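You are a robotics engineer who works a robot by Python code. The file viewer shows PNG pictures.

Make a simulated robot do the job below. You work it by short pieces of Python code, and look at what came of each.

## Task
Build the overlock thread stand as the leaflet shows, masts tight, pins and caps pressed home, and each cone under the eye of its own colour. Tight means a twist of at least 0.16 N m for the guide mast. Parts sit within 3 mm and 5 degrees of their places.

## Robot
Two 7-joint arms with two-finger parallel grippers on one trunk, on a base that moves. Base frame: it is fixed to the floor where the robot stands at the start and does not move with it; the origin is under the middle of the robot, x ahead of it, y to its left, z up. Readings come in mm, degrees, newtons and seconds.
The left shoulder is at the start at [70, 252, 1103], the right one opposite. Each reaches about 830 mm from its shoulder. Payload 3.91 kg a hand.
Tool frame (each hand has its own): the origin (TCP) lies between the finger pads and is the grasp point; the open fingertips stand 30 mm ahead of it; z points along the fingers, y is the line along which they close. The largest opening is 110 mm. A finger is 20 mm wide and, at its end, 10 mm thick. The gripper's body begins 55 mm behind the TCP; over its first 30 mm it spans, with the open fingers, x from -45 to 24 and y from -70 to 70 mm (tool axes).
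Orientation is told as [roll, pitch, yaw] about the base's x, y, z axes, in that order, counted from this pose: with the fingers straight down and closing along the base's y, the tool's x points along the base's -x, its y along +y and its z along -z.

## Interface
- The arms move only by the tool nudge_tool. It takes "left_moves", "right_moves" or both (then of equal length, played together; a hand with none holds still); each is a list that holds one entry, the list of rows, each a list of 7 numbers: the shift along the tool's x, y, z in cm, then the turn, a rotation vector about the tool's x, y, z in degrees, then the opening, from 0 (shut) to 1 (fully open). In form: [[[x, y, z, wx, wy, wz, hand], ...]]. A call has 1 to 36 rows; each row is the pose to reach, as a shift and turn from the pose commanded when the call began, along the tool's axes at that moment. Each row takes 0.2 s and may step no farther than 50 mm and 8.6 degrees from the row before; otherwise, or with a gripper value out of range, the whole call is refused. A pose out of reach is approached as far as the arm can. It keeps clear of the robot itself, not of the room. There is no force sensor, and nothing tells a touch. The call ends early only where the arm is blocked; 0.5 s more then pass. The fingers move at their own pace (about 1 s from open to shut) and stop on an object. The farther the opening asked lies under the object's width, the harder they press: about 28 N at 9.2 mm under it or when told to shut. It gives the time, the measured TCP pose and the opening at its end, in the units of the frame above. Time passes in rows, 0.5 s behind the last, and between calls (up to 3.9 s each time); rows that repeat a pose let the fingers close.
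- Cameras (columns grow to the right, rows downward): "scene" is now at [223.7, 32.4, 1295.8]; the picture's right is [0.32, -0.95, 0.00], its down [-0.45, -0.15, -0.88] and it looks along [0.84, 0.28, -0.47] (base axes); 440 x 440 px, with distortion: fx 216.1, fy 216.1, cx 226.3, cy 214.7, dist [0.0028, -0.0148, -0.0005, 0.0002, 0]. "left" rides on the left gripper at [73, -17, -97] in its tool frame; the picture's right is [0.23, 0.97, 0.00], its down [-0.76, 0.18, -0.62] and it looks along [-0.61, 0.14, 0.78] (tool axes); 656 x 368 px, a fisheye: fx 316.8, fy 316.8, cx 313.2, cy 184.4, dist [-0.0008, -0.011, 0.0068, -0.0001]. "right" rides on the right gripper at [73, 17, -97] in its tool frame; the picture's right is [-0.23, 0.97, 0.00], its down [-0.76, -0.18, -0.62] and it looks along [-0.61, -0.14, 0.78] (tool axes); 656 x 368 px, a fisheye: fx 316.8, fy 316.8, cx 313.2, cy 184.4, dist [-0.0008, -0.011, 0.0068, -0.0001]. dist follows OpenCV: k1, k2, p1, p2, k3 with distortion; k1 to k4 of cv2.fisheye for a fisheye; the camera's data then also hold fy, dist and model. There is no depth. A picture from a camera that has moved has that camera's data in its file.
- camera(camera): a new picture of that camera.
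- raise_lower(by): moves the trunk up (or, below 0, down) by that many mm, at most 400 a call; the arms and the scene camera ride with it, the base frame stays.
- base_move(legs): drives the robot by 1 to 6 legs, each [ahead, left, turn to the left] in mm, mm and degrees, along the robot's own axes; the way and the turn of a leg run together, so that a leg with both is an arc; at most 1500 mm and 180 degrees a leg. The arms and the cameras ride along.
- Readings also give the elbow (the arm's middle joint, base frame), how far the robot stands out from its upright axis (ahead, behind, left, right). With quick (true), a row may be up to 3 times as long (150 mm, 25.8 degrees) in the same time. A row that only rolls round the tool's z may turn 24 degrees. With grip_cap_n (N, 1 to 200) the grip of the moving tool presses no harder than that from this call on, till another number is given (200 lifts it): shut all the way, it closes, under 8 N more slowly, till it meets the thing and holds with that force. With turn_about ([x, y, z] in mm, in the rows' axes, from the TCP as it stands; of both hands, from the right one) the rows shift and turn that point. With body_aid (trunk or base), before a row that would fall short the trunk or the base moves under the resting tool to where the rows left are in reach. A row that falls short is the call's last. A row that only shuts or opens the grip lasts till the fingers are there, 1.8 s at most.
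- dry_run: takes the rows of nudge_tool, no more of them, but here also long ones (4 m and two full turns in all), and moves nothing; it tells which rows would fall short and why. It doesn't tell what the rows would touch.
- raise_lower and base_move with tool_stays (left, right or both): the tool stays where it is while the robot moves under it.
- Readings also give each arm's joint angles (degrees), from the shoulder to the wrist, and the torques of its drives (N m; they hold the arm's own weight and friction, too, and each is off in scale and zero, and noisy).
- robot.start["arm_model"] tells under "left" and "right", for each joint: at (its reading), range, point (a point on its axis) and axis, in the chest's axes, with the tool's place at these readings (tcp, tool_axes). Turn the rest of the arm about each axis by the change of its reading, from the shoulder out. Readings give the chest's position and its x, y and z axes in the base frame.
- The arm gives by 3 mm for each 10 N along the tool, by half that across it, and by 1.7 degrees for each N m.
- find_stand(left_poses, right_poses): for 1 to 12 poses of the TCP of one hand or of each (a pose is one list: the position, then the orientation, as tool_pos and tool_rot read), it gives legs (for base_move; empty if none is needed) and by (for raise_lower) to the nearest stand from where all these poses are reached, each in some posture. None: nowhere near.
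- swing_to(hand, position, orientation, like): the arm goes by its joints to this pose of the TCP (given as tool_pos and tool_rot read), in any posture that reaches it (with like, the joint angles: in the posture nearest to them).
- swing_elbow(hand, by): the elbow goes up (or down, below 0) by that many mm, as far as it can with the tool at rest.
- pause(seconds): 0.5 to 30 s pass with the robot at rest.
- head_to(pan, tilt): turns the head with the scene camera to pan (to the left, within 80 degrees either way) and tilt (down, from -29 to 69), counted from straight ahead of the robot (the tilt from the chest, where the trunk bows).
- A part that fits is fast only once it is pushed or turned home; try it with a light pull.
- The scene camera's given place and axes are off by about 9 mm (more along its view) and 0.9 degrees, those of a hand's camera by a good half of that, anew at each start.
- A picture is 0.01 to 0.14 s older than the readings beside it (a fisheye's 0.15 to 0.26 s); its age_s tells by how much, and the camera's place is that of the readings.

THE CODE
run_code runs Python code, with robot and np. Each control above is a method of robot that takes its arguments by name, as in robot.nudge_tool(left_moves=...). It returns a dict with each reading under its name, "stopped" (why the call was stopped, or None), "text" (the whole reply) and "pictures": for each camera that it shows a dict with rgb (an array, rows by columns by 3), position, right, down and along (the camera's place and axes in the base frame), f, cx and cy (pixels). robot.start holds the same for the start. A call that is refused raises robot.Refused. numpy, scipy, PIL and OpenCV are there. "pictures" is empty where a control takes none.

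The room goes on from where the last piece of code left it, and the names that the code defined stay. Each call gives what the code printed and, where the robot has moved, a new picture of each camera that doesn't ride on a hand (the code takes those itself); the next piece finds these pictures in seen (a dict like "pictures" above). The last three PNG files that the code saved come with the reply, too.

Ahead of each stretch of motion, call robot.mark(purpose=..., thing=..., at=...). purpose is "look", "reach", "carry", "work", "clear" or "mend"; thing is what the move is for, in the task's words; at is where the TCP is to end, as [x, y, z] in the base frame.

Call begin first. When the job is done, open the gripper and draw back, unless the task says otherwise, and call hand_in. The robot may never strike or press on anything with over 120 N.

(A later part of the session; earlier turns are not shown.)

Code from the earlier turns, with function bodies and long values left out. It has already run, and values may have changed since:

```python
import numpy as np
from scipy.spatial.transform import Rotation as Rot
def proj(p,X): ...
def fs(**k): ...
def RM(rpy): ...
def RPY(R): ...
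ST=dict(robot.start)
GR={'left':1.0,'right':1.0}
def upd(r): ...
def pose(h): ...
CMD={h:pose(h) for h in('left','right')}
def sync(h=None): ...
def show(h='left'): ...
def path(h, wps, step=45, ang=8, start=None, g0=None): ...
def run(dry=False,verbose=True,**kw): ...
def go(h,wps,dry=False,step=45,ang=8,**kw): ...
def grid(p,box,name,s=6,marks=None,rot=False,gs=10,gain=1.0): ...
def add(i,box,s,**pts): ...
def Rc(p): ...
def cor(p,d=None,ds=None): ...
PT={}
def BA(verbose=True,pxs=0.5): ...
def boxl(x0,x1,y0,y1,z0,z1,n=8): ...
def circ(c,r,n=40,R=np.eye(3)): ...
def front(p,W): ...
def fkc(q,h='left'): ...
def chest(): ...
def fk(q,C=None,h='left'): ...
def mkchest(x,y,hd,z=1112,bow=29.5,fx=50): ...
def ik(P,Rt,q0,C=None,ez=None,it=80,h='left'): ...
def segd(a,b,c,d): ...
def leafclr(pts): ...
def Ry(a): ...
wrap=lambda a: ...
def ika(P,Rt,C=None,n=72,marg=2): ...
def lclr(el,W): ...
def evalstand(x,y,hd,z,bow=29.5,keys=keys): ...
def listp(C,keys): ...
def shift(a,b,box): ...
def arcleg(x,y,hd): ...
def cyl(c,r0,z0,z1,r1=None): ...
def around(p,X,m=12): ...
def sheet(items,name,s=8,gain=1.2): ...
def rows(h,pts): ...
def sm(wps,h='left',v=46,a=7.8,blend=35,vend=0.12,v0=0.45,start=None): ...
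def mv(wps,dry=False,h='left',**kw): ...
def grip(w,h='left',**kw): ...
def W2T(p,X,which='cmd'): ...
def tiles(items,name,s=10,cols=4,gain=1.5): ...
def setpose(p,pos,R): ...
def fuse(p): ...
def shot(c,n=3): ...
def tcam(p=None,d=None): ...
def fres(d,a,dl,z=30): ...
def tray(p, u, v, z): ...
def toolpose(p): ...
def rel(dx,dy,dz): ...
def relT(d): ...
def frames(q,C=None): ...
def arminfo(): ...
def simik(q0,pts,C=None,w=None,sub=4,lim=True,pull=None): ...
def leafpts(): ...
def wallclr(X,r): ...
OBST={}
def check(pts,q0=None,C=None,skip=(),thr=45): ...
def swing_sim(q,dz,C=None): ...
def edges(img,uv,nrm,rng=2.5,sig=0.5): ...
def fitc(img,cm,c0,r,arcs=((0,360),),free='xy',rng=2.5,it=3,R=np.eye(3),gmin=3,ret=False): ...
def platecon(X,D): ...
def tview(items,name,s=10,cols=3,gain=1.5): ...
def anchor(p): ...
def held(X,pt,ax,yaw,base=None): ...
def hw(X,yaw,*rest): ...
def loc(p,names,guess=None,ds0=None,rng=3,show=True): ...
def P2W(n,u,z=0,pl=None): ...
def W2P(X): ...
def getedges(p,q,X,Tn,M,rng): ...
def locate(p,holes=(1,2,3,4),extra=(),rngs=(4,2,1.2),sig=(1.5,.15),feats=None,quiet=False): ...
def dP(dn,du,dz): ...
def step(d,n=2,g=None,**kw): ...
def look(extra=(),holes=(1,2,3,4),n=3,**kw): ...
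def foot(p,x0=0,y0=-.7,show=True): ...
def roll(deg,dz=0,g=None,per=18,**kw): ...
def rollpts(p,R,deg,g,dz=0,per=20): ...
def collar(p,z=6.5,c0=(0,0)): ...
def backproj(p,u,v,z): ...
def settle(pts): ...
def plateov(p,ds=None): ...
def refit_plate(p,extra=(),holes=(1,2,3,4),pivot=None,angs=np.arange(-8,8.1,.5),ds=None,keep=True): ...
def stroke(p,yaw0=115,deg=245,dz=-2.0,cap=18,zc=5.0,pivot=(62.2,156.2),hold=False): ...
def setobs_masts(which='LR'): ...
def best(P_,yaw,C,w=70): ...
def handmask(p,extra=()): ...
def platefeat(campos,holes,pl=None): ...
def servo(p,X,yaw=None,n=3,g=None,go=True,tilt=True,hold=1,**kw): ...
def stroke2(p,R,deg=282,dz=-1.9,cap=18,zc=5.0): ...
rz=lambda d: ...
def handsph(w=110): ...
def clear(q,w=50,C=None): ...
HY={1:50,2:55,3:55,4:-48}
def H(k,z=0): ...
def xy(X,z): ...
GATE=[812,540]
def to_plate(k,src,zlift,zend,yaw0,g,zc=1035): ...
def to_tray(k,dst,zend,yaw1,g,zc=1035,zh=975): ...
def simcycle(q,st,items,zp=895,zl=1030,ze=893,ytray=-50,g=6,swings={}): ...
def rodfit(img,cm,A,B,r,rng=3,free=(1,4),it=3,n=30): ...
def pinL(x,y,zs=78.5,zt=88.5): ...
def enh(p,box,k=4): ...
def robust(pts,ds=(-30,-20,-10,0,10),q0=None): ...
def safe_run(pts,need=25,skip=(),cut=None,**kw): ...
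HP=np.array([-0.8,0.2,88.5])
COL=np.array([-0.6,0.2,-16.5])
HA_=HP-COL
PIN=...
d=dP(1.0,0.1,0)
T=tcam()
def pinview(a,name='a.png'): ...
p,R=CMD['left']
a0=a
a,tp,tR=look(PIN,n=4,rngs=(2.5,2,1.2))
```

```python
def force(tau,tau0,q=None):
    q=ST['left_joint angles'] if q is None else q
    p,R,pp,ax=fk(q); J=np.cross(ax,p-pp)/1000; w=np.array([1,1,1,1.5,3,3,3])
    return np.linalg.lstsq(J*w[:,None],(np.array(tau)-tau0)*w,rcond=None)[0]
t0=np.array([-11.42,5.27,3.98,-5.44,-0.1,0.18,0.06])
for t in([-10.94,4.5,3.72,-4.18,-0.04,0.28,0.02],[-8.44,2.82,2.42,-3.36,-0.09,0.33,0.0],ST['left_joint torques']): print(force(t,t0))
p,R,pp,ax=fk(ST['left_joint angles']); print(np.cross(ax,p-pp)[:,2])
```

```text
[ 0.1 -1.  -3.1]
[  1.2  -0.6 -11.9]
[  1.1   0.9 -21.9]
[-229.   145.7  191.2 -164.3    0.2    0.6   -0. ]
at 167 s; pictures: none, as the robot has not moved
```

```python
BT=np.array([-2.3,0.7,0])   # aim offset over the tray
BP=np.array([-0.9,-2.4,0])  # aim offset over the plate
def out_path(dst,zend,yaw1,g,zh=975,zup=1035,start=None):
    p,R=start or CMD['left']; Y=RPY(R)[2]; d=np.array(xy(dst,0))+BT; W=[(xy(p,zup),Y,g,42)]
    if p[1]>660: W+=[(xy(GATE,1055),Y-5,g)]
    W+=[([(800+d[0])/2 if d[0]<800 else 800,max(330,d[1]+20),1060 if d[1]<330 else 1040],yaw1+(Y-yaw1)*.65,g)] if d[1]<300 else []
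    return W+[(xy(d,max(zh,zend+60)),yaw1,g),(xy(d,zend),yaw1,g,30)]
def in_path(k,src,zlift,zend,g,Y=None,start=None,zc=1035,X=None):
    p,R=start or CMD['left']; y0=RPY(R)[2]; Y=HY[k] if Y is None else Y; X=(H(k) if X is None else X)+BP
    W=[(p+[0,0,35],y0,g,25),(xy(p,zlift),y0,g)]
    W+=[([(800+p[0])/2 if p[0]<800 else 800,330,1060],y0+(Y-y0)*.65,g)] if p[1]<300 else []
    if X[1]>660: W+=[(xy(GATE,1055),Y-5,g)]
    return W+[(xy(X,zc),Y,g),(xy(X,zend),Y,g,35)]
p,R=CMD['left']; g0=GR['left']; st=(p+[0,0,9],R); q=ST['left_joint angles']
for pn,k in[('p3',2),('p2',3),('p1',4)]:
    GR['left']=26/110; pts=sm(out_path(PT[pn],895,-50,26,start=st),start=st,vend=.04); robust(pts,(0,),q); q=check(pts,q,thr=20,skip=(pn,))[-1]; st=pts[-1][:2]
    GR['left']=0; pts=sm(in_path(k,PT[pn],1030,895,0,start=st),start=st,vend=.04); robust(pts,(-30,-15,0),q); q=check(pts,q,thr=20,skip=(pn,))[-1]; st=pts[-1][:2]
GR['left']=g0
```

```text
rows 28 0:47 [J2 122..146 J5<131 J1>-51]
rows 28 err 0.0 q [-51. 136.  26.  78. 123. -48.  36.] elbow [ 682.  326. 1278.] {'leaf_arm': (48, 0)}
   rows 28 -30:-47 -15:34 0:45 [J2 120..145 J5<129 J1>-49]
rows 28 err 0.0 q [  81.  134. -123.   83.  126.  -44.   55.] elbow [ 588.  756. 1293.] {'leaf_arm': (46, 27)}
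   rows 27 0:58 [J2 124..145 J5<129 J1>-47]
rows 27 err 0.0 q [-48. 141.  26.  92. 115. -44.  55.] elbow [ 664.  307. 1298.] {'leaf_arm': (58, 0)}
   rows 26 -30:-57 -15:47 0:55 [J2 122..142 J5<126 J1>-46]
rows 26 err 0.0 q [  72.  129. -116.   92.  123.  -39.   69.] elbow [ 616.  725. 1313.] {'leaf_arm': (56, 25)}
   rows 25 0:65 [J2 126..146 J5<127 J1>-48]
rows 25 err 0.0 q [-49. 147.  31. 101. 106. -44.  74.] elbow [ 641.  279. 1302.] {'leaf_arm': (66, 0)}
   rows 23 -30:-54 -15:-54 0:50 [J2 102..146 J5<114 J1>-47]
rows 23 err 0.0 q [  77.  126. -108.   98.  108.  -45.  -14.] elbow [ 627.  722. 1294.] {'leaf_arm': (51, 22), 'mastR': (11, 19)}
at 167 s; pictures: none, as the robot has not moved
```

```python
def release(dz,g):
    p,R=CMD['left']; p=p+[0,0,dz]
    return [(p,R,GR['left']),(p,R,g/110)] if abs(dz)>.1 else [(p,R,g/110)]
def leave_to(dst,zend,yaw1,g,dz=0,gopen=None,thing='pin',nthing=None,skip=(),**kw):
    gopen=g if gopen is None else gopen
    pre=release(dz,gopen); st=pre[-1][:2]; g0=GR['left']; GR['left']=gopen/110
    W=out_path(dst,zend,yaw1,g,start=st,**kw); W[0]=W[0][:2]+(gopen,)+W[0][3:]
    pts=sm(W,start=st,vend=.04); GR['left']=g0
    check(pts,thr=20,skip=skip)
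    robot.mark(purpose='clear',thing=thing,at=list(map(float,W[0][0])))
    run(left=pre,verbose=False)
    robot.mark(purpose='reach',thing=nthing or thing,at=list(map(float,W[-1][0])))
    return safe_run(pts,need=15)
def pinmeasure(a,pn):
    T=tcam(); tp,tR=toolpose(a); g=(PT[pn]-tp)@tR; zs=tp[2]-816.7
    x=rodfit(a['rgb'],T,[g[0],g[1],-8],[g[0],g[1],70],4.1,free=(1,4),rng=5,it=4)
    sh=fitc(a['rgb'],T,[g[0],x[4],zs],4.1,[(-75,75)],'x',rng=4,gmin=1)
    tpc=fitc(a['rgb'],T,[g[0],x[1],zs-95.3],3.0,[(120,240)],'x',rng=5,gmin=1)
    print('  guess',g,'y',np.round(x[[1,4]],2).tolist(),'x shoulder %.2f top %.2f'%(sh[0],tpc[0]),'zs %.1f'%zs)
    tview([(a,(275,80,345,235),[circ(sh[:3],4.1),circ(tpc[:3],3)])],'a.png',7)
    return np.array([(sh[0]+tpc[0])/2,(x[1]*2+x[4])/3])
if leave_to(PT['p3'],895,-50,26,dz=9,skip=('p3',)):
    a=shot('left',4); e=pinmeasure(a,'p3'); print(e)
```

```text
rows 28 err 0.0 q [-51. 136.  26.  78. 123. -48.  36.] elbow [ 682.  326. 1278.] {'leaf_arm': (48, 0)}
left t 173.8 pos [725.8  90.2 894.2] rot [  0.1   0.  -49.8] w 26.1 | meas-cmd [ 0.7  1.7 -0.8] [ 0.1 -0.1  0.2] | stopped None
   q [-52.2, 135.5, 27.7, 78.2, 120.7, -49.4, 36.9] elbow [686.1, 331.3, 1274.3] tau [16.54, 3.38, 4.75, -4.42, -0.1, 0.18, 0.08]
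   predicted [-51. 136.  26.  79. 122. -48.  36.] real [-52. 136.  28.  78. 121. -49.  37.] min clr 48
  guess [ -2.7  -0.5 -16.7] y [0.47, 0.33] x shoulder -2.61 top -3.43 zs 78.6
[-3.   0.4]
at 174 s; pictures: scene, a.png
```

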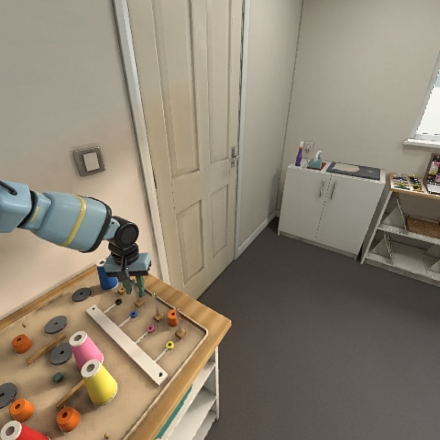

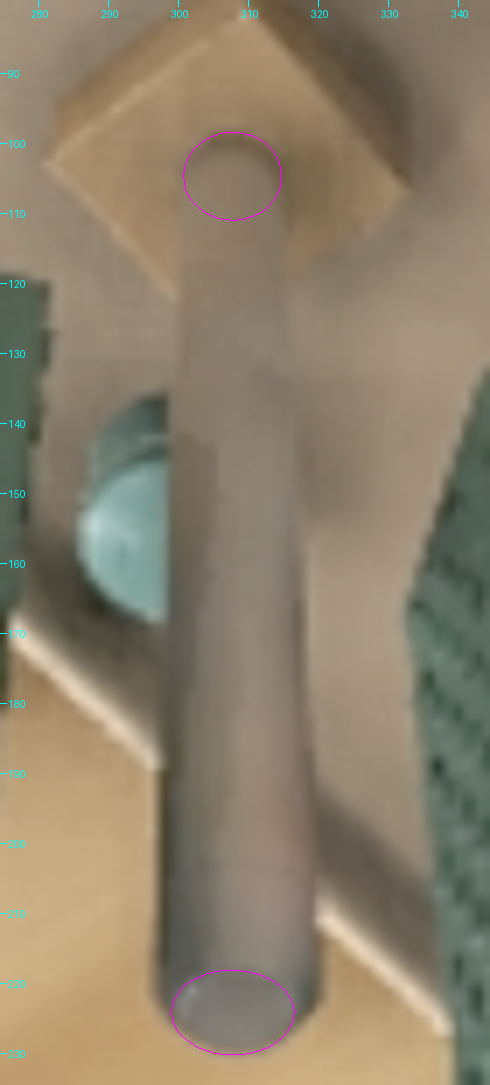

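```python
def pin_grasp(e,zs):
    global HP,COL,HA_,PIN
    p1=relT([e[0],e[1]-0.2,0]); R=CMD['left'][1]
    run(left=[(p1,R,16/110),(p1,R,0)],verbose=False); grip(0,verbose=False)
    a=shot('left',4); T=tcam()
    sh=fitc(a['rgb'],T,[0,.2,zs],4.1,[(-75,75)],'xy',rng=3,gmin=1); tpc=fitc(a['rgb'],T,[0,.2,zs-95.3],3.0,[(140,220)],'x',rng=4,gmin=1)
    HP=np.array([sh[0],sh[1],zs+10]); COL=np.array([tpc[0],.2,zs-95.3]); HA_=HP-COL; PIN=[np.vstack([circ([0,0,-17],4.5),circ(HP,4.5)])]
    print('  in hand',np.round(HP,2).tolist(),np.round(COL,2).tolist(),'w',ST['left_width']); return a
def carry(k,zlift,zend,thing,Y=None,skip=(),X=None,zc=1035,need=15):
    X0=H(k) if X is None else X; Yw=HY[k] if Y is None else Y; off=RM([0,0,Yw])@np.array([HP[0],HP[1],0])
    pts=settle(sm(in_path(k,None,zlift,zend,GR['left']*110,Y=Y,X=X0-off,zc=zc),vend=.05)); q0=ST['left_joint angles']
    cs=[min(clear(q,pt[2]*110)['leaf_arm'] for q,pt in zip(simik(swing_sim(q0,d) if d else q0,pts,sub=2),pts)) for d in(-12,0)]
    Q=check(pts,thr=20,skip=skip); lim=Q[:,1].max()>146.5 or Q[:,4].max()>163.5 or Q[:,0].min()<-65.5
    cut=None
    if min(cs)<need or lim: cut=next(i for i,p in enumerate(pts) if p[0][1]>400 and p[0][2]>1000)+1
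    print('  margins',np.round(cs),'limit',lim,'cut',cut)
    robot.mark(purpose='carry',thing=thing,at=list(map(float,pts[-1][0])))
    return safe_run(pts,need=need,cut=cut)
g=pin_grasp(e,78.6); OBST.pop('p3'); OBST.pop('p4'); OBST['pin1']=(*H(1)[:2],913,4)
if carry(2,1030,816.7+HP[2]+13,'pin'):
    a,tp,tR=look(PIN,holes=(2,),n=4); T=tcam()
    tiles([(g,(285,80,331,120),[proj(T,x) for x in pinL(HP[0],HP[1],HP[2]-10,HP[2])]),(a,(285,66,331,112),plateov(a)+[proj(T,x) for x in pinL(HP[0],HP[1],HP[2]-10,HP[2])])],'a.png',14)
    grid(a,(0,0,656,300),'b.png',2,plateov(a),gs=20,gain=1.3)
```

```text
in hand [0.12, 0.12, 88.6] [-1.3, 0.2, -16.7] w 7.4
rows 28 err 0.0 q [  80.  137. -119.   85.  123.  -48.   57.] elbow [ 576.  764. 1304.] {'leaf_arm': (60, 26)}
  margins [55. 60.] limit False cut None
left t 180.9 pos [817.7 778.4 916.9] rot [-0.3  0.  55.1] w 7.4 | meas-cmd [ 3.1 -0.5 -1.4] [-0.2 -0.2  0.1] | stopped None
   q [80.4, 136.7, -119.2, 84.4, 123.1, -47.5, 57.0] elbow [575.1, 763.5, 1304.0] tau [-8.98, 7.2, 5.08, -4.63, 0.02, 0.06, -0.06]
   predicted [  81.  137. -119.   85.  122.  -48.   58.] real [  80.  137. -119.   84.  123.  -48.   57.] min clr 60
  locate 60 n 116 inl 113 med 0.09 [-0.81, 1.97, -0.59, -0.03, -0.0, 0.08]
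  held pt (plate) [ 0.8 40.1 11.2] tcp-cmd [ 1.4  2.9 -1.8] rpy [-0.28, 0.07, 55.19]
at 181 s; pictures: scene, a.png, b.png
```

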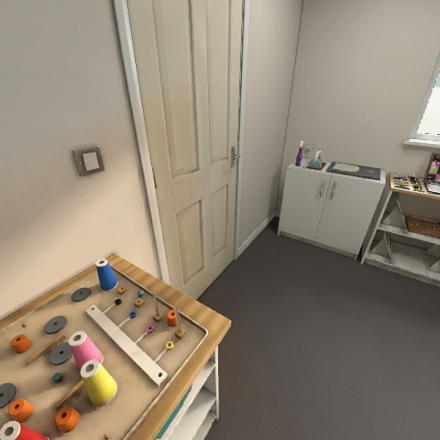

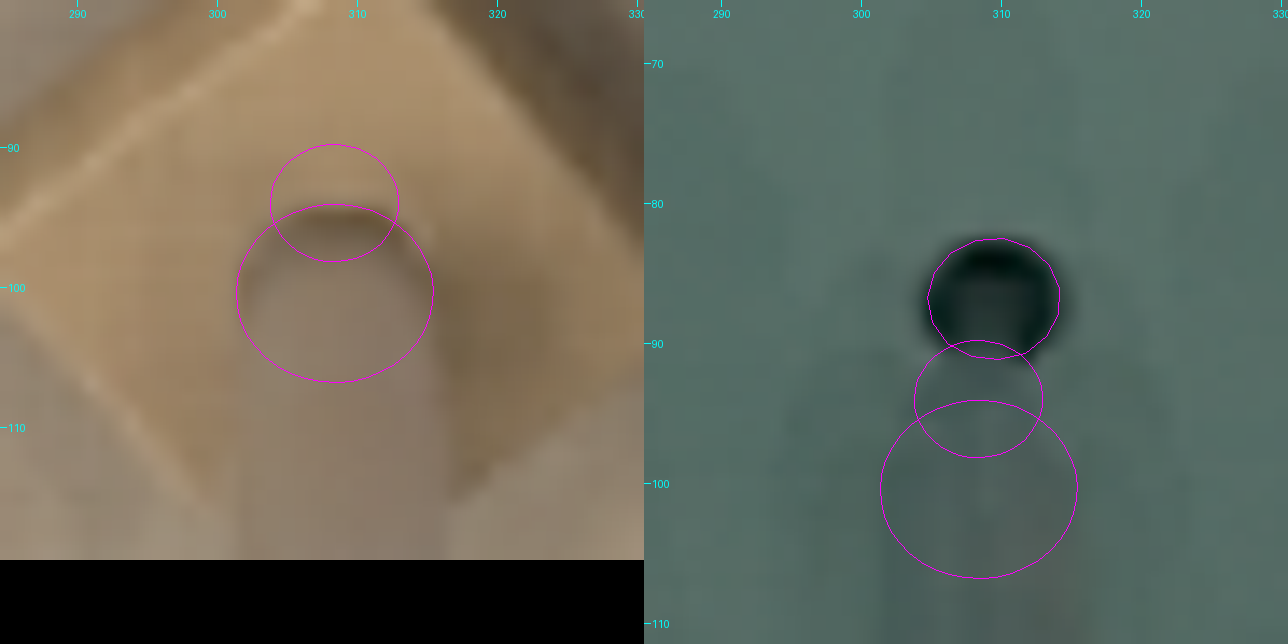

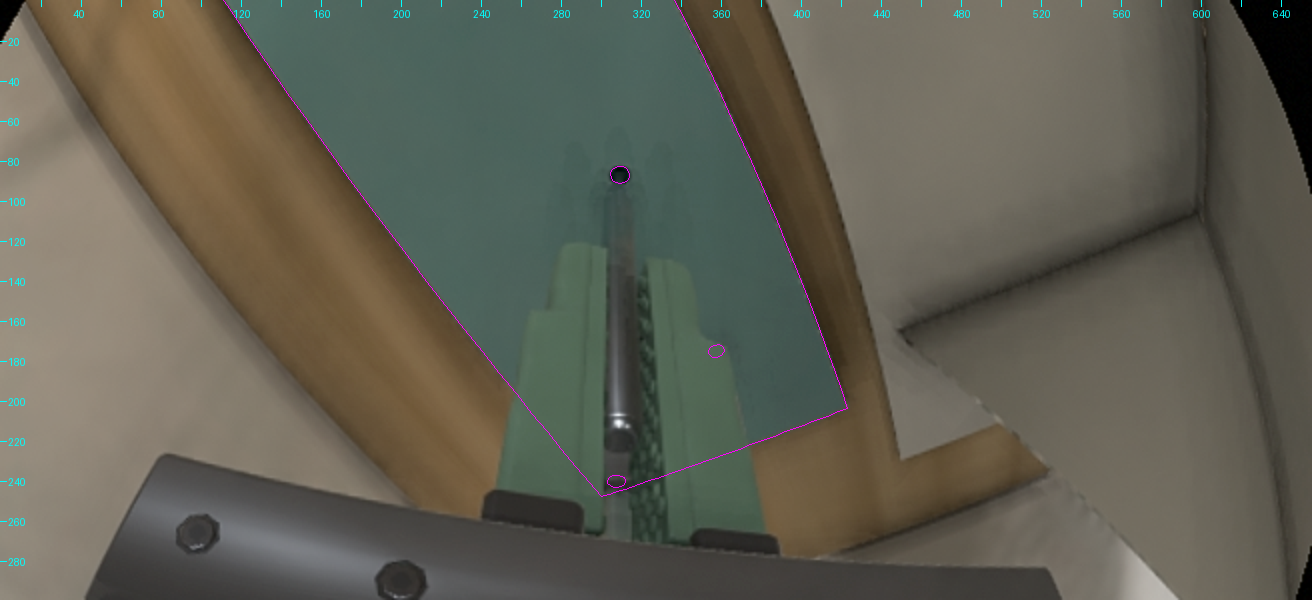

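```python
def pin_insert(a,k,gain=0.7):
    tp,tR=toolpose(a); tip=tp+tR@HP; d=(H(k)-tip); h=-d[2]; d[2]=0; d*=gain; p,R=CMD['left']; z0=ST['left_tool_pos'][2]; t0=np.array(ST['left_joint torques'])
    zs=[h*.35,h-3,h,h+3,h+5]
    run(left=[(p+d+[0,0,-z],R,0) for z in zs],verbose=False)
    depth=z0-ST['left_tool_pos'][2]-h; print('  depth %.1f'%depth,'force',force(ST['left_joint torques'],t0))
    if depth<1.8: return False
    robot.mark(purpose='work',thing='pin',at=list(map(float,p+d+[0,0,-h-10])))
    run(left=[(p+d+[0,0,-h-z],R,0) for z in(8.5,12,15.5)],verbose=False); z1=ST['left_tool_pos'][2]; f1=force(ST['left_joint torques'],t0)
    run(left=[(p+d+[0,0,-h-z],R,0) for z in(18,19.5)]); z2=ST['left_tool_pos'][2]
    print('  depth %.1f -> %.1f'%(z0-z1-h,z0-z2-h),'force',f1,force(ST['left_joint torques'],t0)); return True
ok=pin_insert(a,2); a=shot('left',4); pinview(a)
```

```text
depth 4.8 force [-1.9 -0.8 -2.4]
left t 183.5 pos [814.8 778.5 894.1] rot [-0.6 -0.3 55.1] w 7.5 | meas-cmd [ 0.7 -0.3  6.5] [-0.1 -0.7  0.1] | stopped None
   q [83.1, 134.9, -122.9, 83.3, 122.3, -44.7, 57.4] elbow [583.8, 763.3, 1286.3] tau [-6.86, 3.74, 0.49, -1.93, 0.0, -0.28, 0.0]
  depth 7.8 -> 11.6 force [ -1.7   0.4 -14.1] [ -1.6   0.6 -18.6]
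at 184 s; pictures: scene, a.png
```

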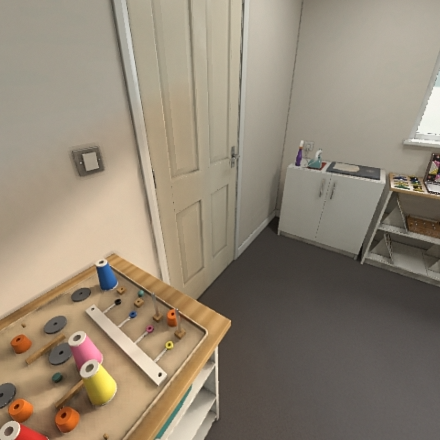

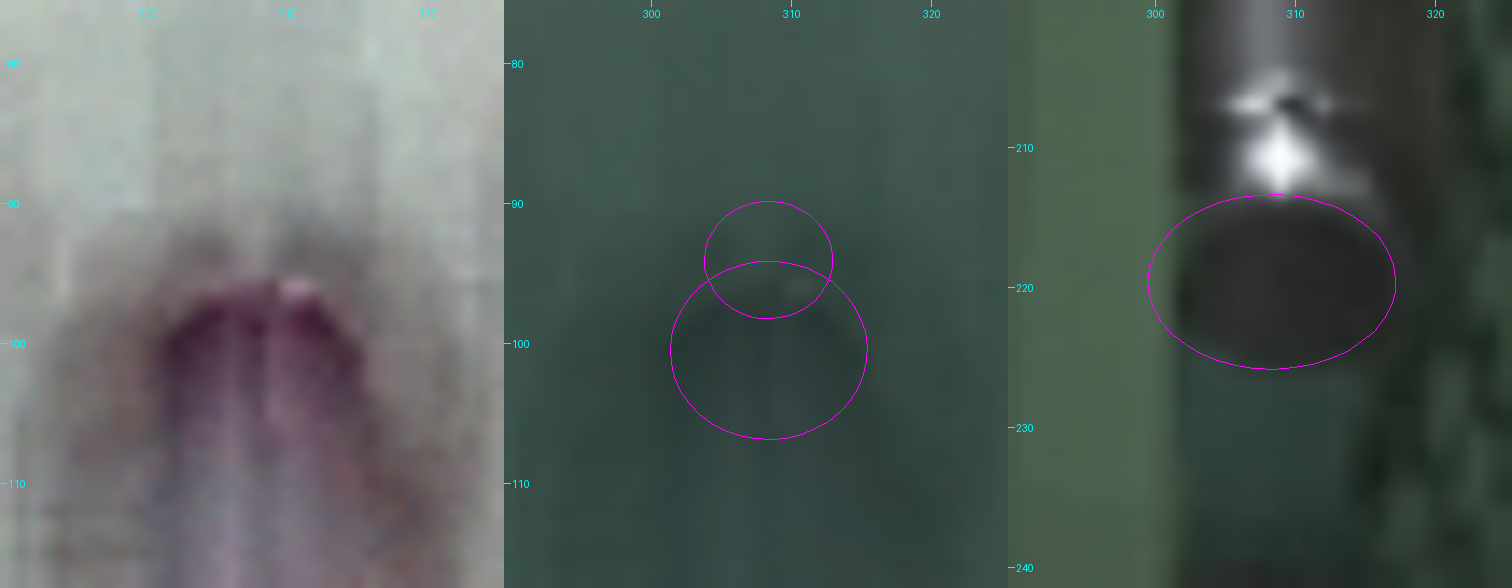

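```python
if leave_to(PT['p2'],895,-50,26,dz=7.5,skip=('p2',)):
    OBST['pin2']=(*H(2)[:2],913,4)
    a=shot('left',4); e=pinmeasure(a,'p2'); print(e); zs=toolpose(a)[0][2]-816.7
```

```text
rows 27 err 0.0 q [-49. 140.  28.  92. 113. -45.  56.] elbow [ 669.  311. 1293.] {'leaf_arm': (57, 0)}
left t 190.3 pos [635.1  85.8 895.2] rot [  0.   -0.3 -49.9] w 26.6 | meas-cmd [0.9 0.3 0.2] [-0.2 -0.2  0.1] | stopped None
   q [-48.9, 138.8, 29.7, 92.8, 110.8, -46.7, 56.8] elbow [673.2, 312.7, 1288.9] tau [15.7, 3.08, 5.27, -3.59, -0.15, 0.21, 0.04]
   predicted [-49. 140.  28.  93. 112. -46.  56.] real [-49. 139.  30.  93. 111. -47.  57.] min clr 57
  guess [ -1.9   0.2 -16.1] y [0.88, 1.0] x shoulder -2.50 top -3.22 zs 79.1
[-2.9  0.9]
at 190 s; pictures: scene, a.png
```

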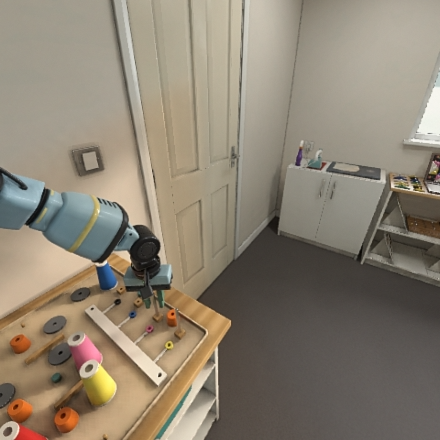

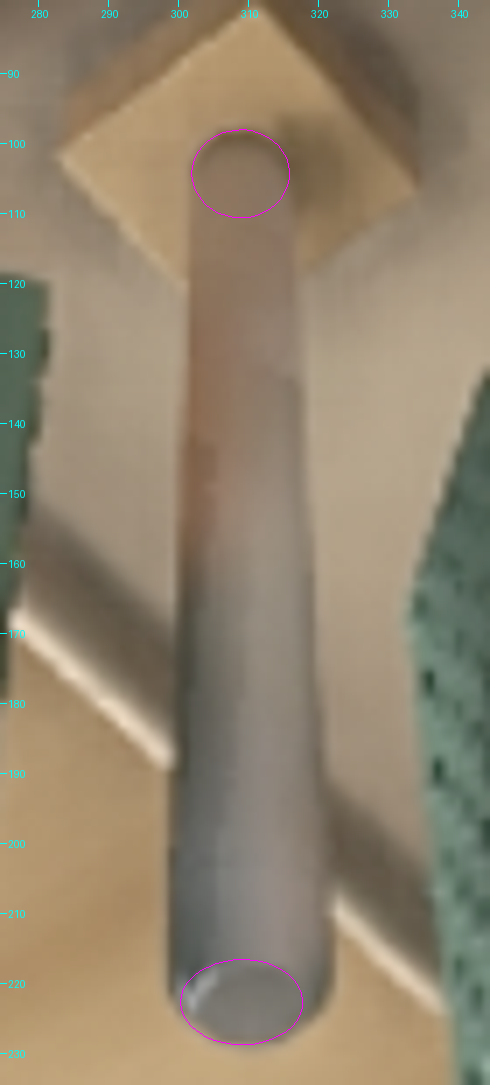

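```python
BT=np.array([-0.3,-1.0,0]); BP=np.array([-1.2,-2.5,0])
g=pin_grasp(e,zs-0.5); OBST.pop('p2')
if carry(3,1030,816.7+HP[2]+13,'pin'):
    a,tp,tR=look(PIN,holes=(3,),n=4); T=tcam()
    tiles([(g,(285,80,331,120),[proj(T,x) for x in pinL(HP[0],HP[1],HP[2]-10,HP[2])]),(a,(285,66,331,112),plateov(a)+[proj(T,x) for x in pinL(HP[0],HP[1],HP[2]-10,HP[2])])],'a.png',14)
```

```text
in hand [0.96, 0.19, 88.64] [-0.19, 0.2, -16.66] w 7.1
rows 27 err 0.0 q [  75.  134. -112.   94.  117.  -46.   72.] elbow [ 595.  743. 1313.] {'leaf_arm': (66, 25)}
  margins [-41.  66.] limit False cut 15
   predicted [ 50. 132. -58. 121. 115. -60.  98.] real [ 49. 132. -58. 121. 115. -59.  98.] min clr 176
left t 197.4 pos [824.  697.7 917.1] rot [ 0.1 -0.2 55.1] w 7.1 | meas-cmd [ 1.4 -2.1 -1.2] [ 0.2 -0.   0.1] | stopped None
   q [75.3, 133.0, -111.9, 93.8, 116.3, -45.6, 73.3] elbow [595.7, 744.5, 1312.8] tau [-6.29, 8.53, 5.0, -4.28, 0.01, 0.05, -0.05]
   predicted [  75.  133. -112.   94.  117.  -45.   73.] real [  75.  133. -112.   94.  116.  -46.   73.] min clr 67
  locate 64 n 123 inl 119 med 0.17 [0.7, 3.18, -0.36, -0.08, 0.0, 0.02]
  held pt (plate) [  0.8 -40.4  12.3] tcp-cmd [ 2.   2.  -0.7] rpy [0.06, -0.1, 55.13]
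at 197 s; pictures: scene, a.png
```

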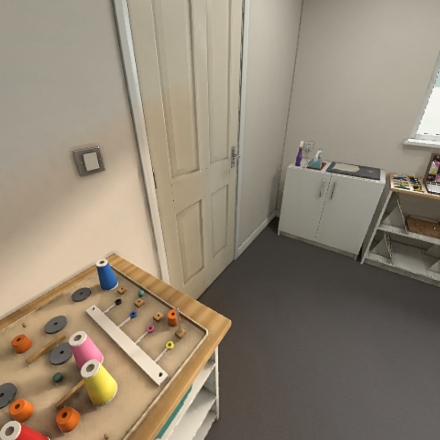

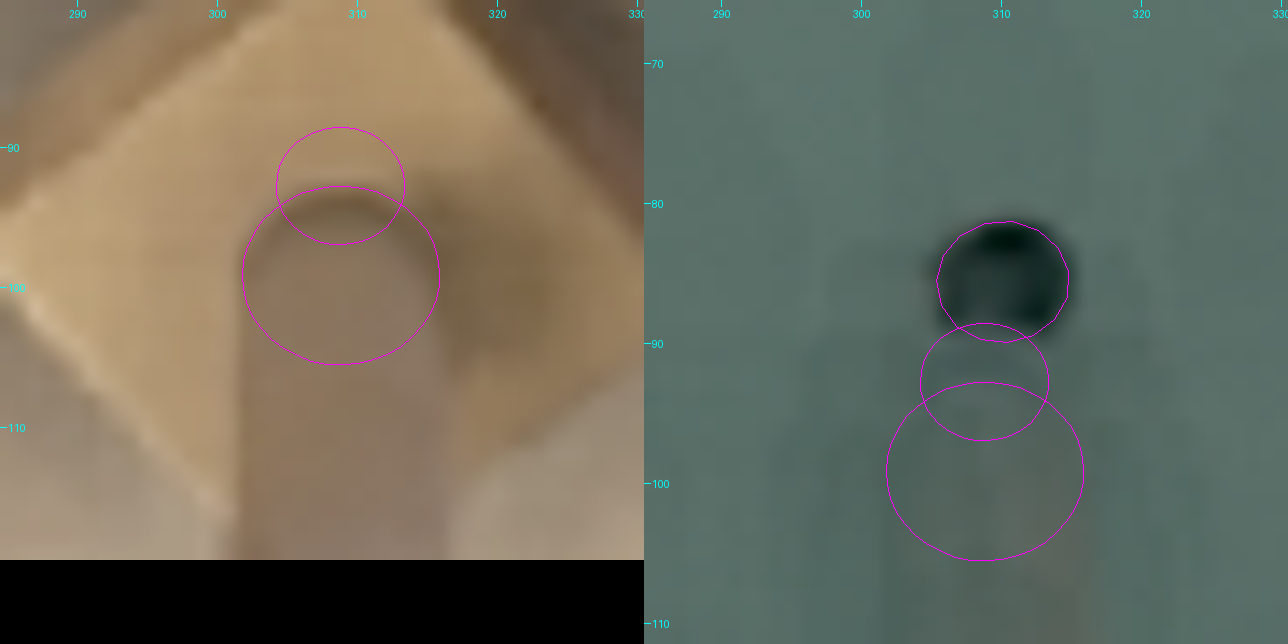

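```python
def pin_insert(a,k,gain=0.7):
    tp,tR=toolpose(a); tip=tp+tR@HP; d=(H(k)-tip); h=-d[2]; d[2]=0; d*=gain; p,R=CMD['left']; z0=ST['left_tool_pos'][2]; t0=np.array(ST['left_joint torques'])
    ax=tR@HA_; dR=Rot.align_vectors([[0,0,-1]],[ax/np.linalg.norm(ax)])[0].as_rotvec()*0.8; dR=Rot.from_rotvec(dR).as_matrix()
    R2=dR@R; p=p+R@HP-R2@HP+d; R=R2
    run(left=[(p+[0,0,-z],R,0) for z in [h*.35,h-3,h,h+3,h+5]],verbose=False)
    depth=z0-ST['left_tool_pos'][2]-h; print('  depth %.1f'%depth,'force',force(ST['left_joint torques'],t0))
    if depth<1.8: return False
    robot.mark(purpose='work',thing='pin',at=list(map(float,p+[0,0,-h-10])))
    run(left=[(p+[0,0,-h-z],R,0) for z in(9,13,16.5,19,20.5,20.7)]); z2=ST['left_tool_pos'][2]
    print('  depth %.1f'%(z0-z2-h),'force',force(ST['left_joint torques'],t0)); return True
ok=pin_insert(a,3); a=shot('left',4); pinview(a)
```

```text
depth 2.5 force [-1.4 -1.3 -3. ]
left t 200.0 pos [823.3 699.3 893.5] rot [-0.4 -0.7 55.1] w 7.1 | meas-cmd [ 1.7 -0.3  8.2] [ 0.  -0.4  0.1] | stopped None
   q [77.0, 130.5, -115.9, 92.5, 115.4, -42.0, 74.0] elbow [608.0, 741.9, 1300.6] tau [-5.41, 4.08, 0.21, -1.86, -0.12, 0.12, -0.03]
  depth 11.3 force [  0.1   1.  -21.5]
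at 200 s; pictures: scene, a.png
```

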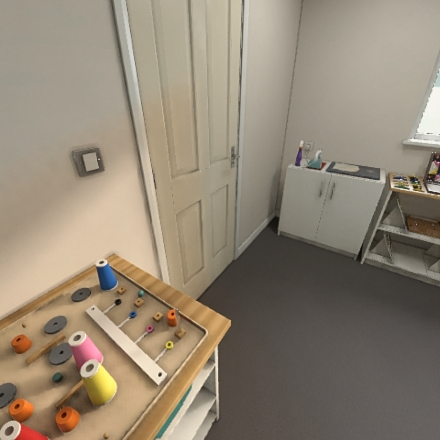

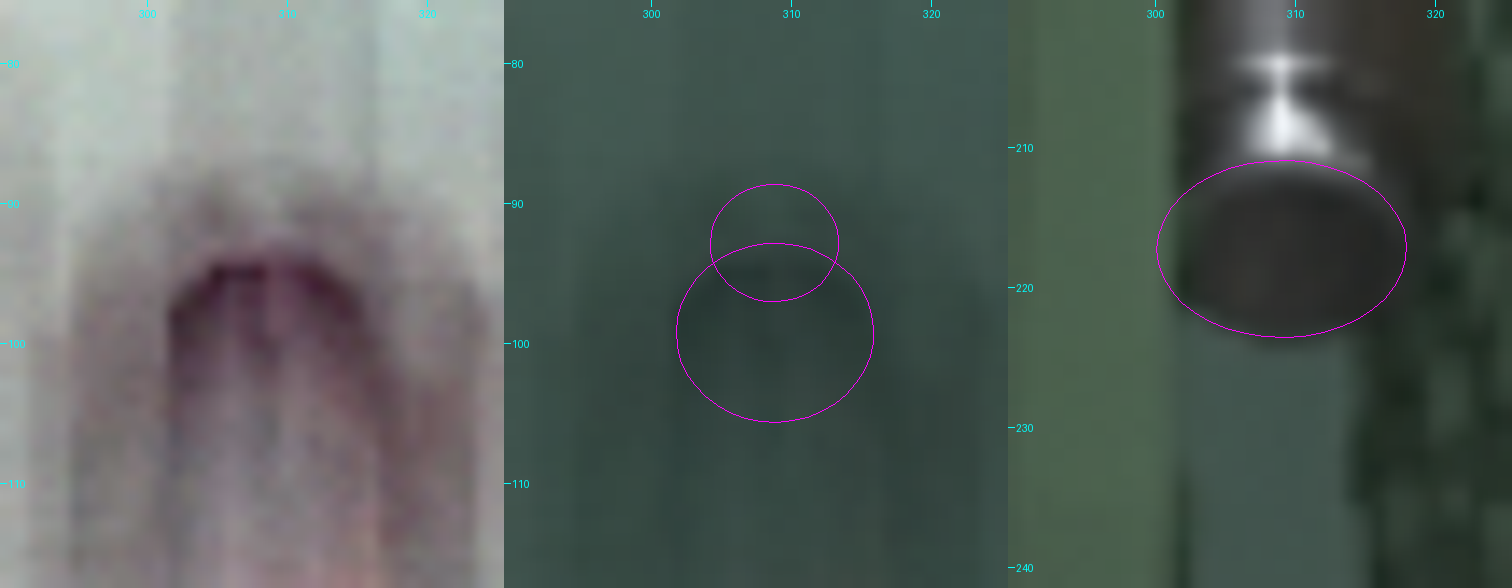

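```python
if leave_to(PT['p1'],895,-50,26,dz=9,skip=('p1',)):
    OBST['pin3']=(*H(3)[:2],913,4)
    a=shot('left',4); e=pinmeasure(a,'p1'); print(e); zs=toolpose(a)[0][2]-816.7
    grid(a,(0,0,656,300),'b.png',2,[proj(cor(a),PT[n]) for n in PT],gs=20)
```

```text
rows 25 err 0.0 q [-51. 145.  35. 100. 104. -46.  74.] elbow [ 647.  285. 1293.] {'leaf_arm': (62, 0)}
left t 206.0 pos [547.6  79.  894.4] rot [ -0.1  -0.1 -50. ] w 26.1 | meas-cmd [ 1.1 -1.4 -0.6] [-0.1  0.  -0. ] | stopped None
   q [-54.2, 142.1, 40.0, 100.0, 100.2, -50.2, 74.8] elbow [659.3, 292.5, 1277.9] tau [16.13, 1.73, 5.55, -2.42, -0.14, 0.25, 0.07]
   predicted [-51. 145.  35. 100. 104. -46.  74.] real [-54. 142.  40. 100. 100. -50.  75.] min clr 62
  guess [  1.9   0.8 -17.3] y [0.58, 0.56] x shoulder 1.61 top 4.97 zs 78.0
[3.3 0.6]
at 206 s; pictures: scene, a.png, b.png
```

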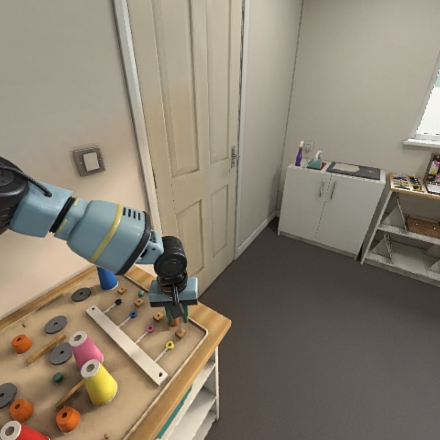

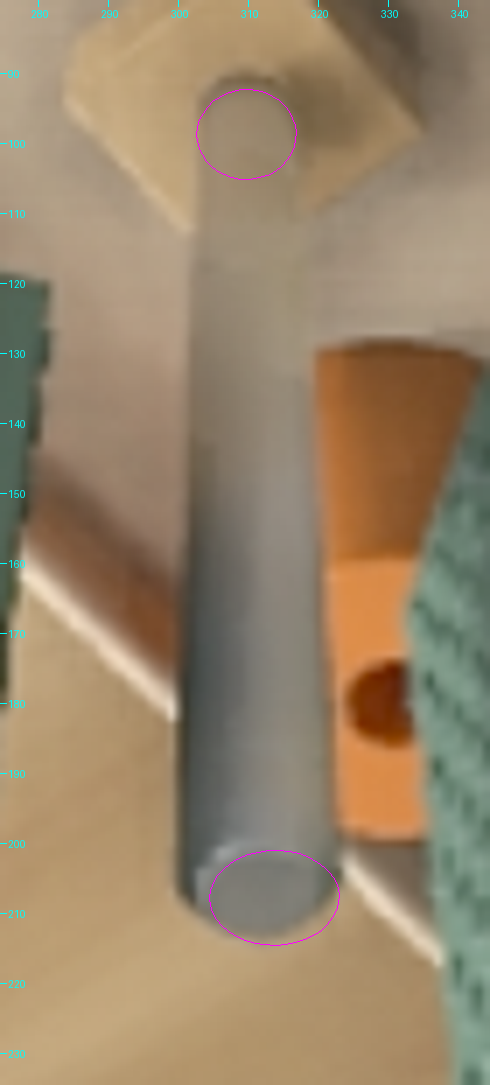

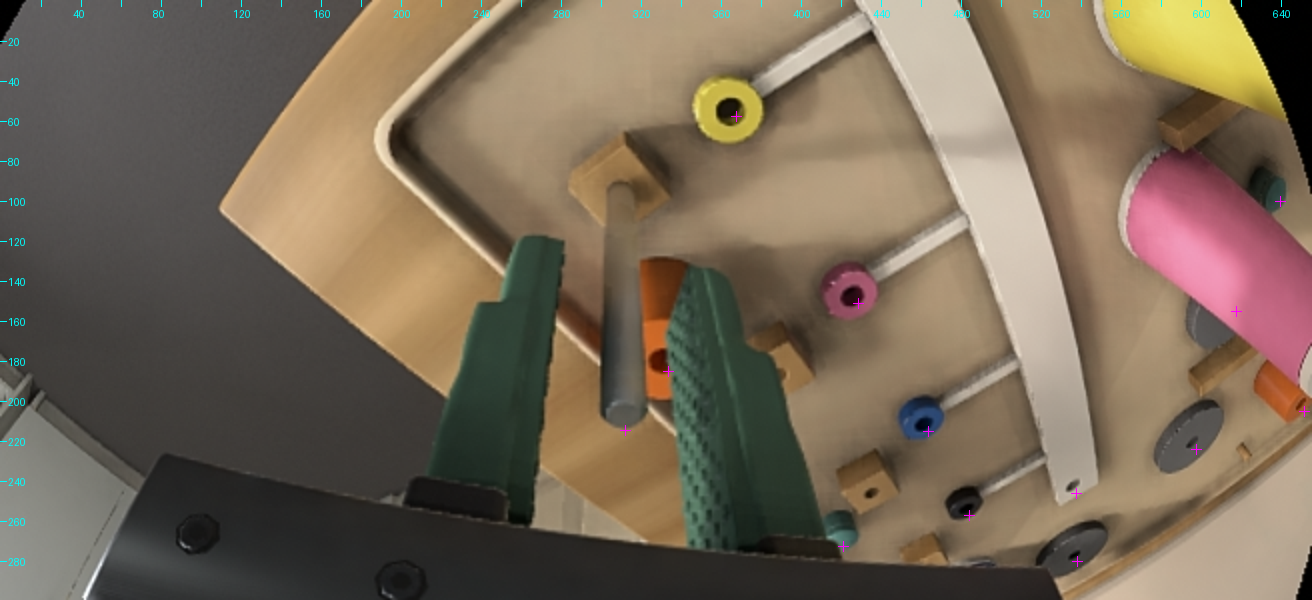

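```python
g=pin_grasp(np.array([1.3,0.6]),78.2); OBST.pop('p1'); T=tcam()
tiles([(g,(285,80,331,120),[proj(T,x) for x in pinL(HP[0],HP[1],HP[2]-10,HP[2])]),(g,(285,195,331,235),[proj(T,circ(COL,3))])],'a.png',14)
pts=settle(sm(in_path(4,None,1030,918,0),vend=.05)); robust(pts,(-15,0,15,30)); check(pts,thr=25);
```

```text
in hand [0.15, 0.04, 88.2] [-0.79, 0.2, -17.1] w 7.2
   rows 23 -15:-41 0:-41 [J2 37..141 J5<109 J1>-52] 15:-42 30:66
rows 23 err 0.0 q [-41.  38.  74. 100.  67. -98. -16.] elbow [ 555.  758. 1079.] {'leaf_arm': (-42, 21), 'mastR': (8, 19)}
at 207 s; pictures: scene, a.png
```

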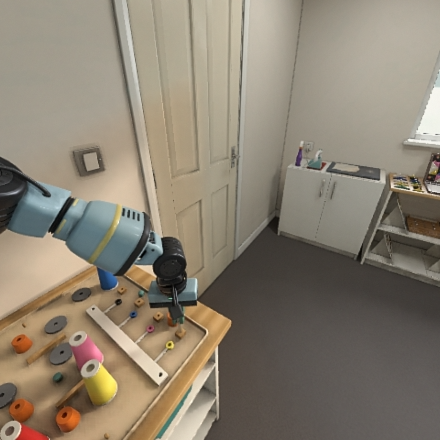

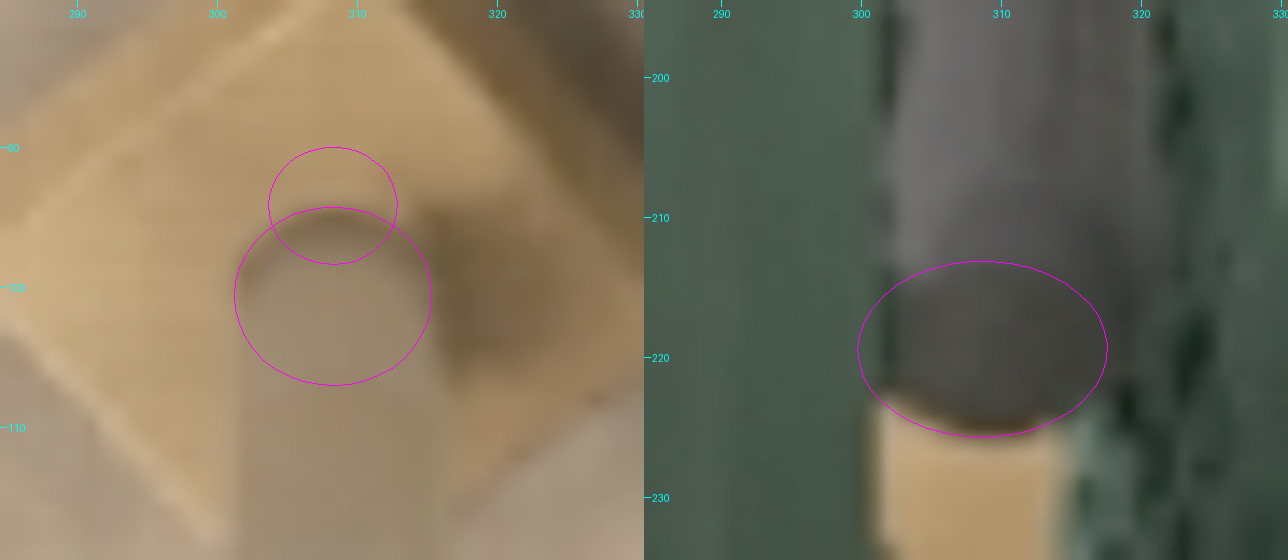

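```python
HY[4]=-42; p=CMD['left'][0]; X=H(4)+BP
for mid in [([675,330,1060],-45),([760,250,1080],-45),([800,300,1100],-45),([780,280,1080],0),([620,330,1080],-45),([700,380,1120],-45),([800,200,1060],-45),([760,330,1060],30)]:
    W=[(p+[0,0,35],-50,0,25),(xy(p,1030),-50,0),(mid[0],mid[1],0),(xy(X,1040),-42,0),(xy(X,918),-42,0,35)]
    print(mid,end=''); robust(settle(sm(W,vend=.05)),(-15,0,15))
```

```text
([675, 330, 1060], -45)   rows 23 -15:-41 0:-41 [J2 37..141 J5<109 J1>-52] 15:-41
([760, 250, 1080], -45)   rows 24 -15:-43 0:-43 [J2 37..141 J5<109 J1>-52] 15:-43
([800, 300, 1100], -45)   rows 24 -15:-42 0:-42 [J2 37..141 J5<109 J1>-52] 15:-42
([780, 280, 1080], 0)   rows 24 -15:-41 0:-41 [J2 37..141 J5<109 J1>-52] 15:37
([620, 330, 1080], -45)   rows 23 -15:-37 0:-37 [J2 38..141 J5<109 J1>-52] 15:62
([700, 380, 1120], -45)   rows 24 -15:-31 0:-31 [J2 38..141 J5<109 J1>-52] 15:-28
([800, 200, 1060], -45)   rows 25 -15:-45 0:-45 [J2 37..141 J5<109 J1>-52] 15:-45
([760, 330, 1060], 30)   rows 28 -15:-40 0:-40 [J2 37..141 J5<109 J1>-52] 15:59
at 207 s; pictures: none, as the robot has not moved
```

```python
robot.mark(purpose='carry',thing='pin',at=xy(H(4),895))
W1=[(p+[0,0,35],-50,0,25),(xy(p,1030),-50,0),([690,350,1060],-45,0)]
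mv(W1,vend=.4)
off=RM([0,0,-42])@np.array([HP[0],HP[1],0]); X=H(4)+BP-off
W2=[(xy(X,1045),-42,0),(xy(X,816.7+HP[2]+13),-42,0,35)]
pts=settle(sm(W2,vend=.05)); robust(pts,(0,20,40,60,80))
```

```text
left t 209.7 pos [ 689.6  349.6 1061.3] rot [  0.4  -0.2 -45.2] w 7.2 | meas-cmd [-0.4 -0.4  1.3] [ 0.1 -0.4 -0.2] | stopped None
   q [-18.3, 68.5, 56.9, 130.3, 87.9, -115.3, 51.3] elbow [690.3, 629.1, 1122.8] tau [3.32, 5.61, 5.39, -0.64, -0.15, 0.09, 0.05]
   rows 13 0:-40 [J2 37..65 J5<87 J1>-47] 20:-40 40:-40 60:-28 80:-9
at 210 s; pictures: scene
```

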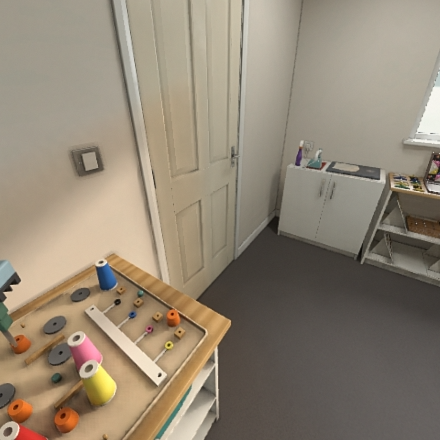

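```python
q=ST['left_joint angles']; print(clear(q,8)); pts_=fk(q)[2]; print(pts_[[1,3,4,5]],lclr(pts_[3],pts_[5]),lclr(pts_[1],pts_[3]),lclr(pts_[4],pts_[5]))
for d in(40,100,200,260,300):
    q2=swing_sim(q,d); print(d,q2.round(),fk(q2)[2][3],round(clear(q2,8)['leaf_arm'])); robust(pts,(0,),q2)
a=shot('left',3); r_=shot('right',2)
grid(a,(0,0,656,368),'a.png',2,[proj(cor(a),np.linspace(PT['lTR'],PT['lBR'],20)),proj(cor(a),PT['easel'])]+plateov(a),gs=20,gain=1.3)
grid(r_,(0,0,656,368),'b.png',2,gs=20)
```

```text
{'leaf_hand': np.float64(164.4425435154125), 'leaf_arm': np.float64(-8.43855782240012), 'wall': np.float64(225.46255250889078), 'mastL': np.float64(264.6573959758611), 'cK': np.float64(193.5268087911229), 'cR': np.float64(150.8315965311838), 'cY': np.float64(148.6649263355228), 'cP': np.float64(129.8965877018363), 'cB': np.float64(302.46421876977496), 'cG': np.float64(235.88944456105418), 'HA': np.float64(205.94632182476144), 'HB': np.float64(197.56733440325308), 'HC': np.float64(239.40822225333187), 'HD': np.float64(332.2229337164681), 'mastR': np.float64(136.09188693062416), 'pin1': np.float64(261.31465384757564), 'pin2': np.float64(215.17473976175535), 'pin3': np.float64(186.01744629657236)}
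[[ 399.8  490.5 1211.4]
 [ 691.2  627.6 1122.5]
 [ 710.3  535.3 1163.4]
 [ 687.9  347.5 1252.1]] 61.46209472188642 61.46209472188642 99.56552898971117
40 [ -39.   72.   72.  130.   91. -107.   51.] [ 693.1  642.6 1161.7] 29
   rows 13 0:-40 [J2 37..67 J5<89 J1>-47]
100 [-66.  73.  94. 130.  94. -98.  51.] [ 691.9  652.8 1206.5] 73
   rows 13 0:-4 [J2 41..68 J5<94 J1>-65]
200 [-66.  73.  94. 130.  94. -98.  51.] [ 691.9  652.8 1206.5] 73
   rows 13 0:-4 [J2 41..68 J5<94 J1>-65]
260 [-66.  73.  94. 130.  94. -98.  51.] [ 691.9  652.8 1206.5] 73
   rows 13 0:-4 [J2 41..68 J5<94 J1>-65]
300 [-66.  73.  94. 130.  94. -98.  51.] [ 691.9  652.8 1206.5] 73
   rows 13 0:-4 [J2 41..68 J5<94 J1>-65]
at 210 s; pictures: a.png, b.png
```

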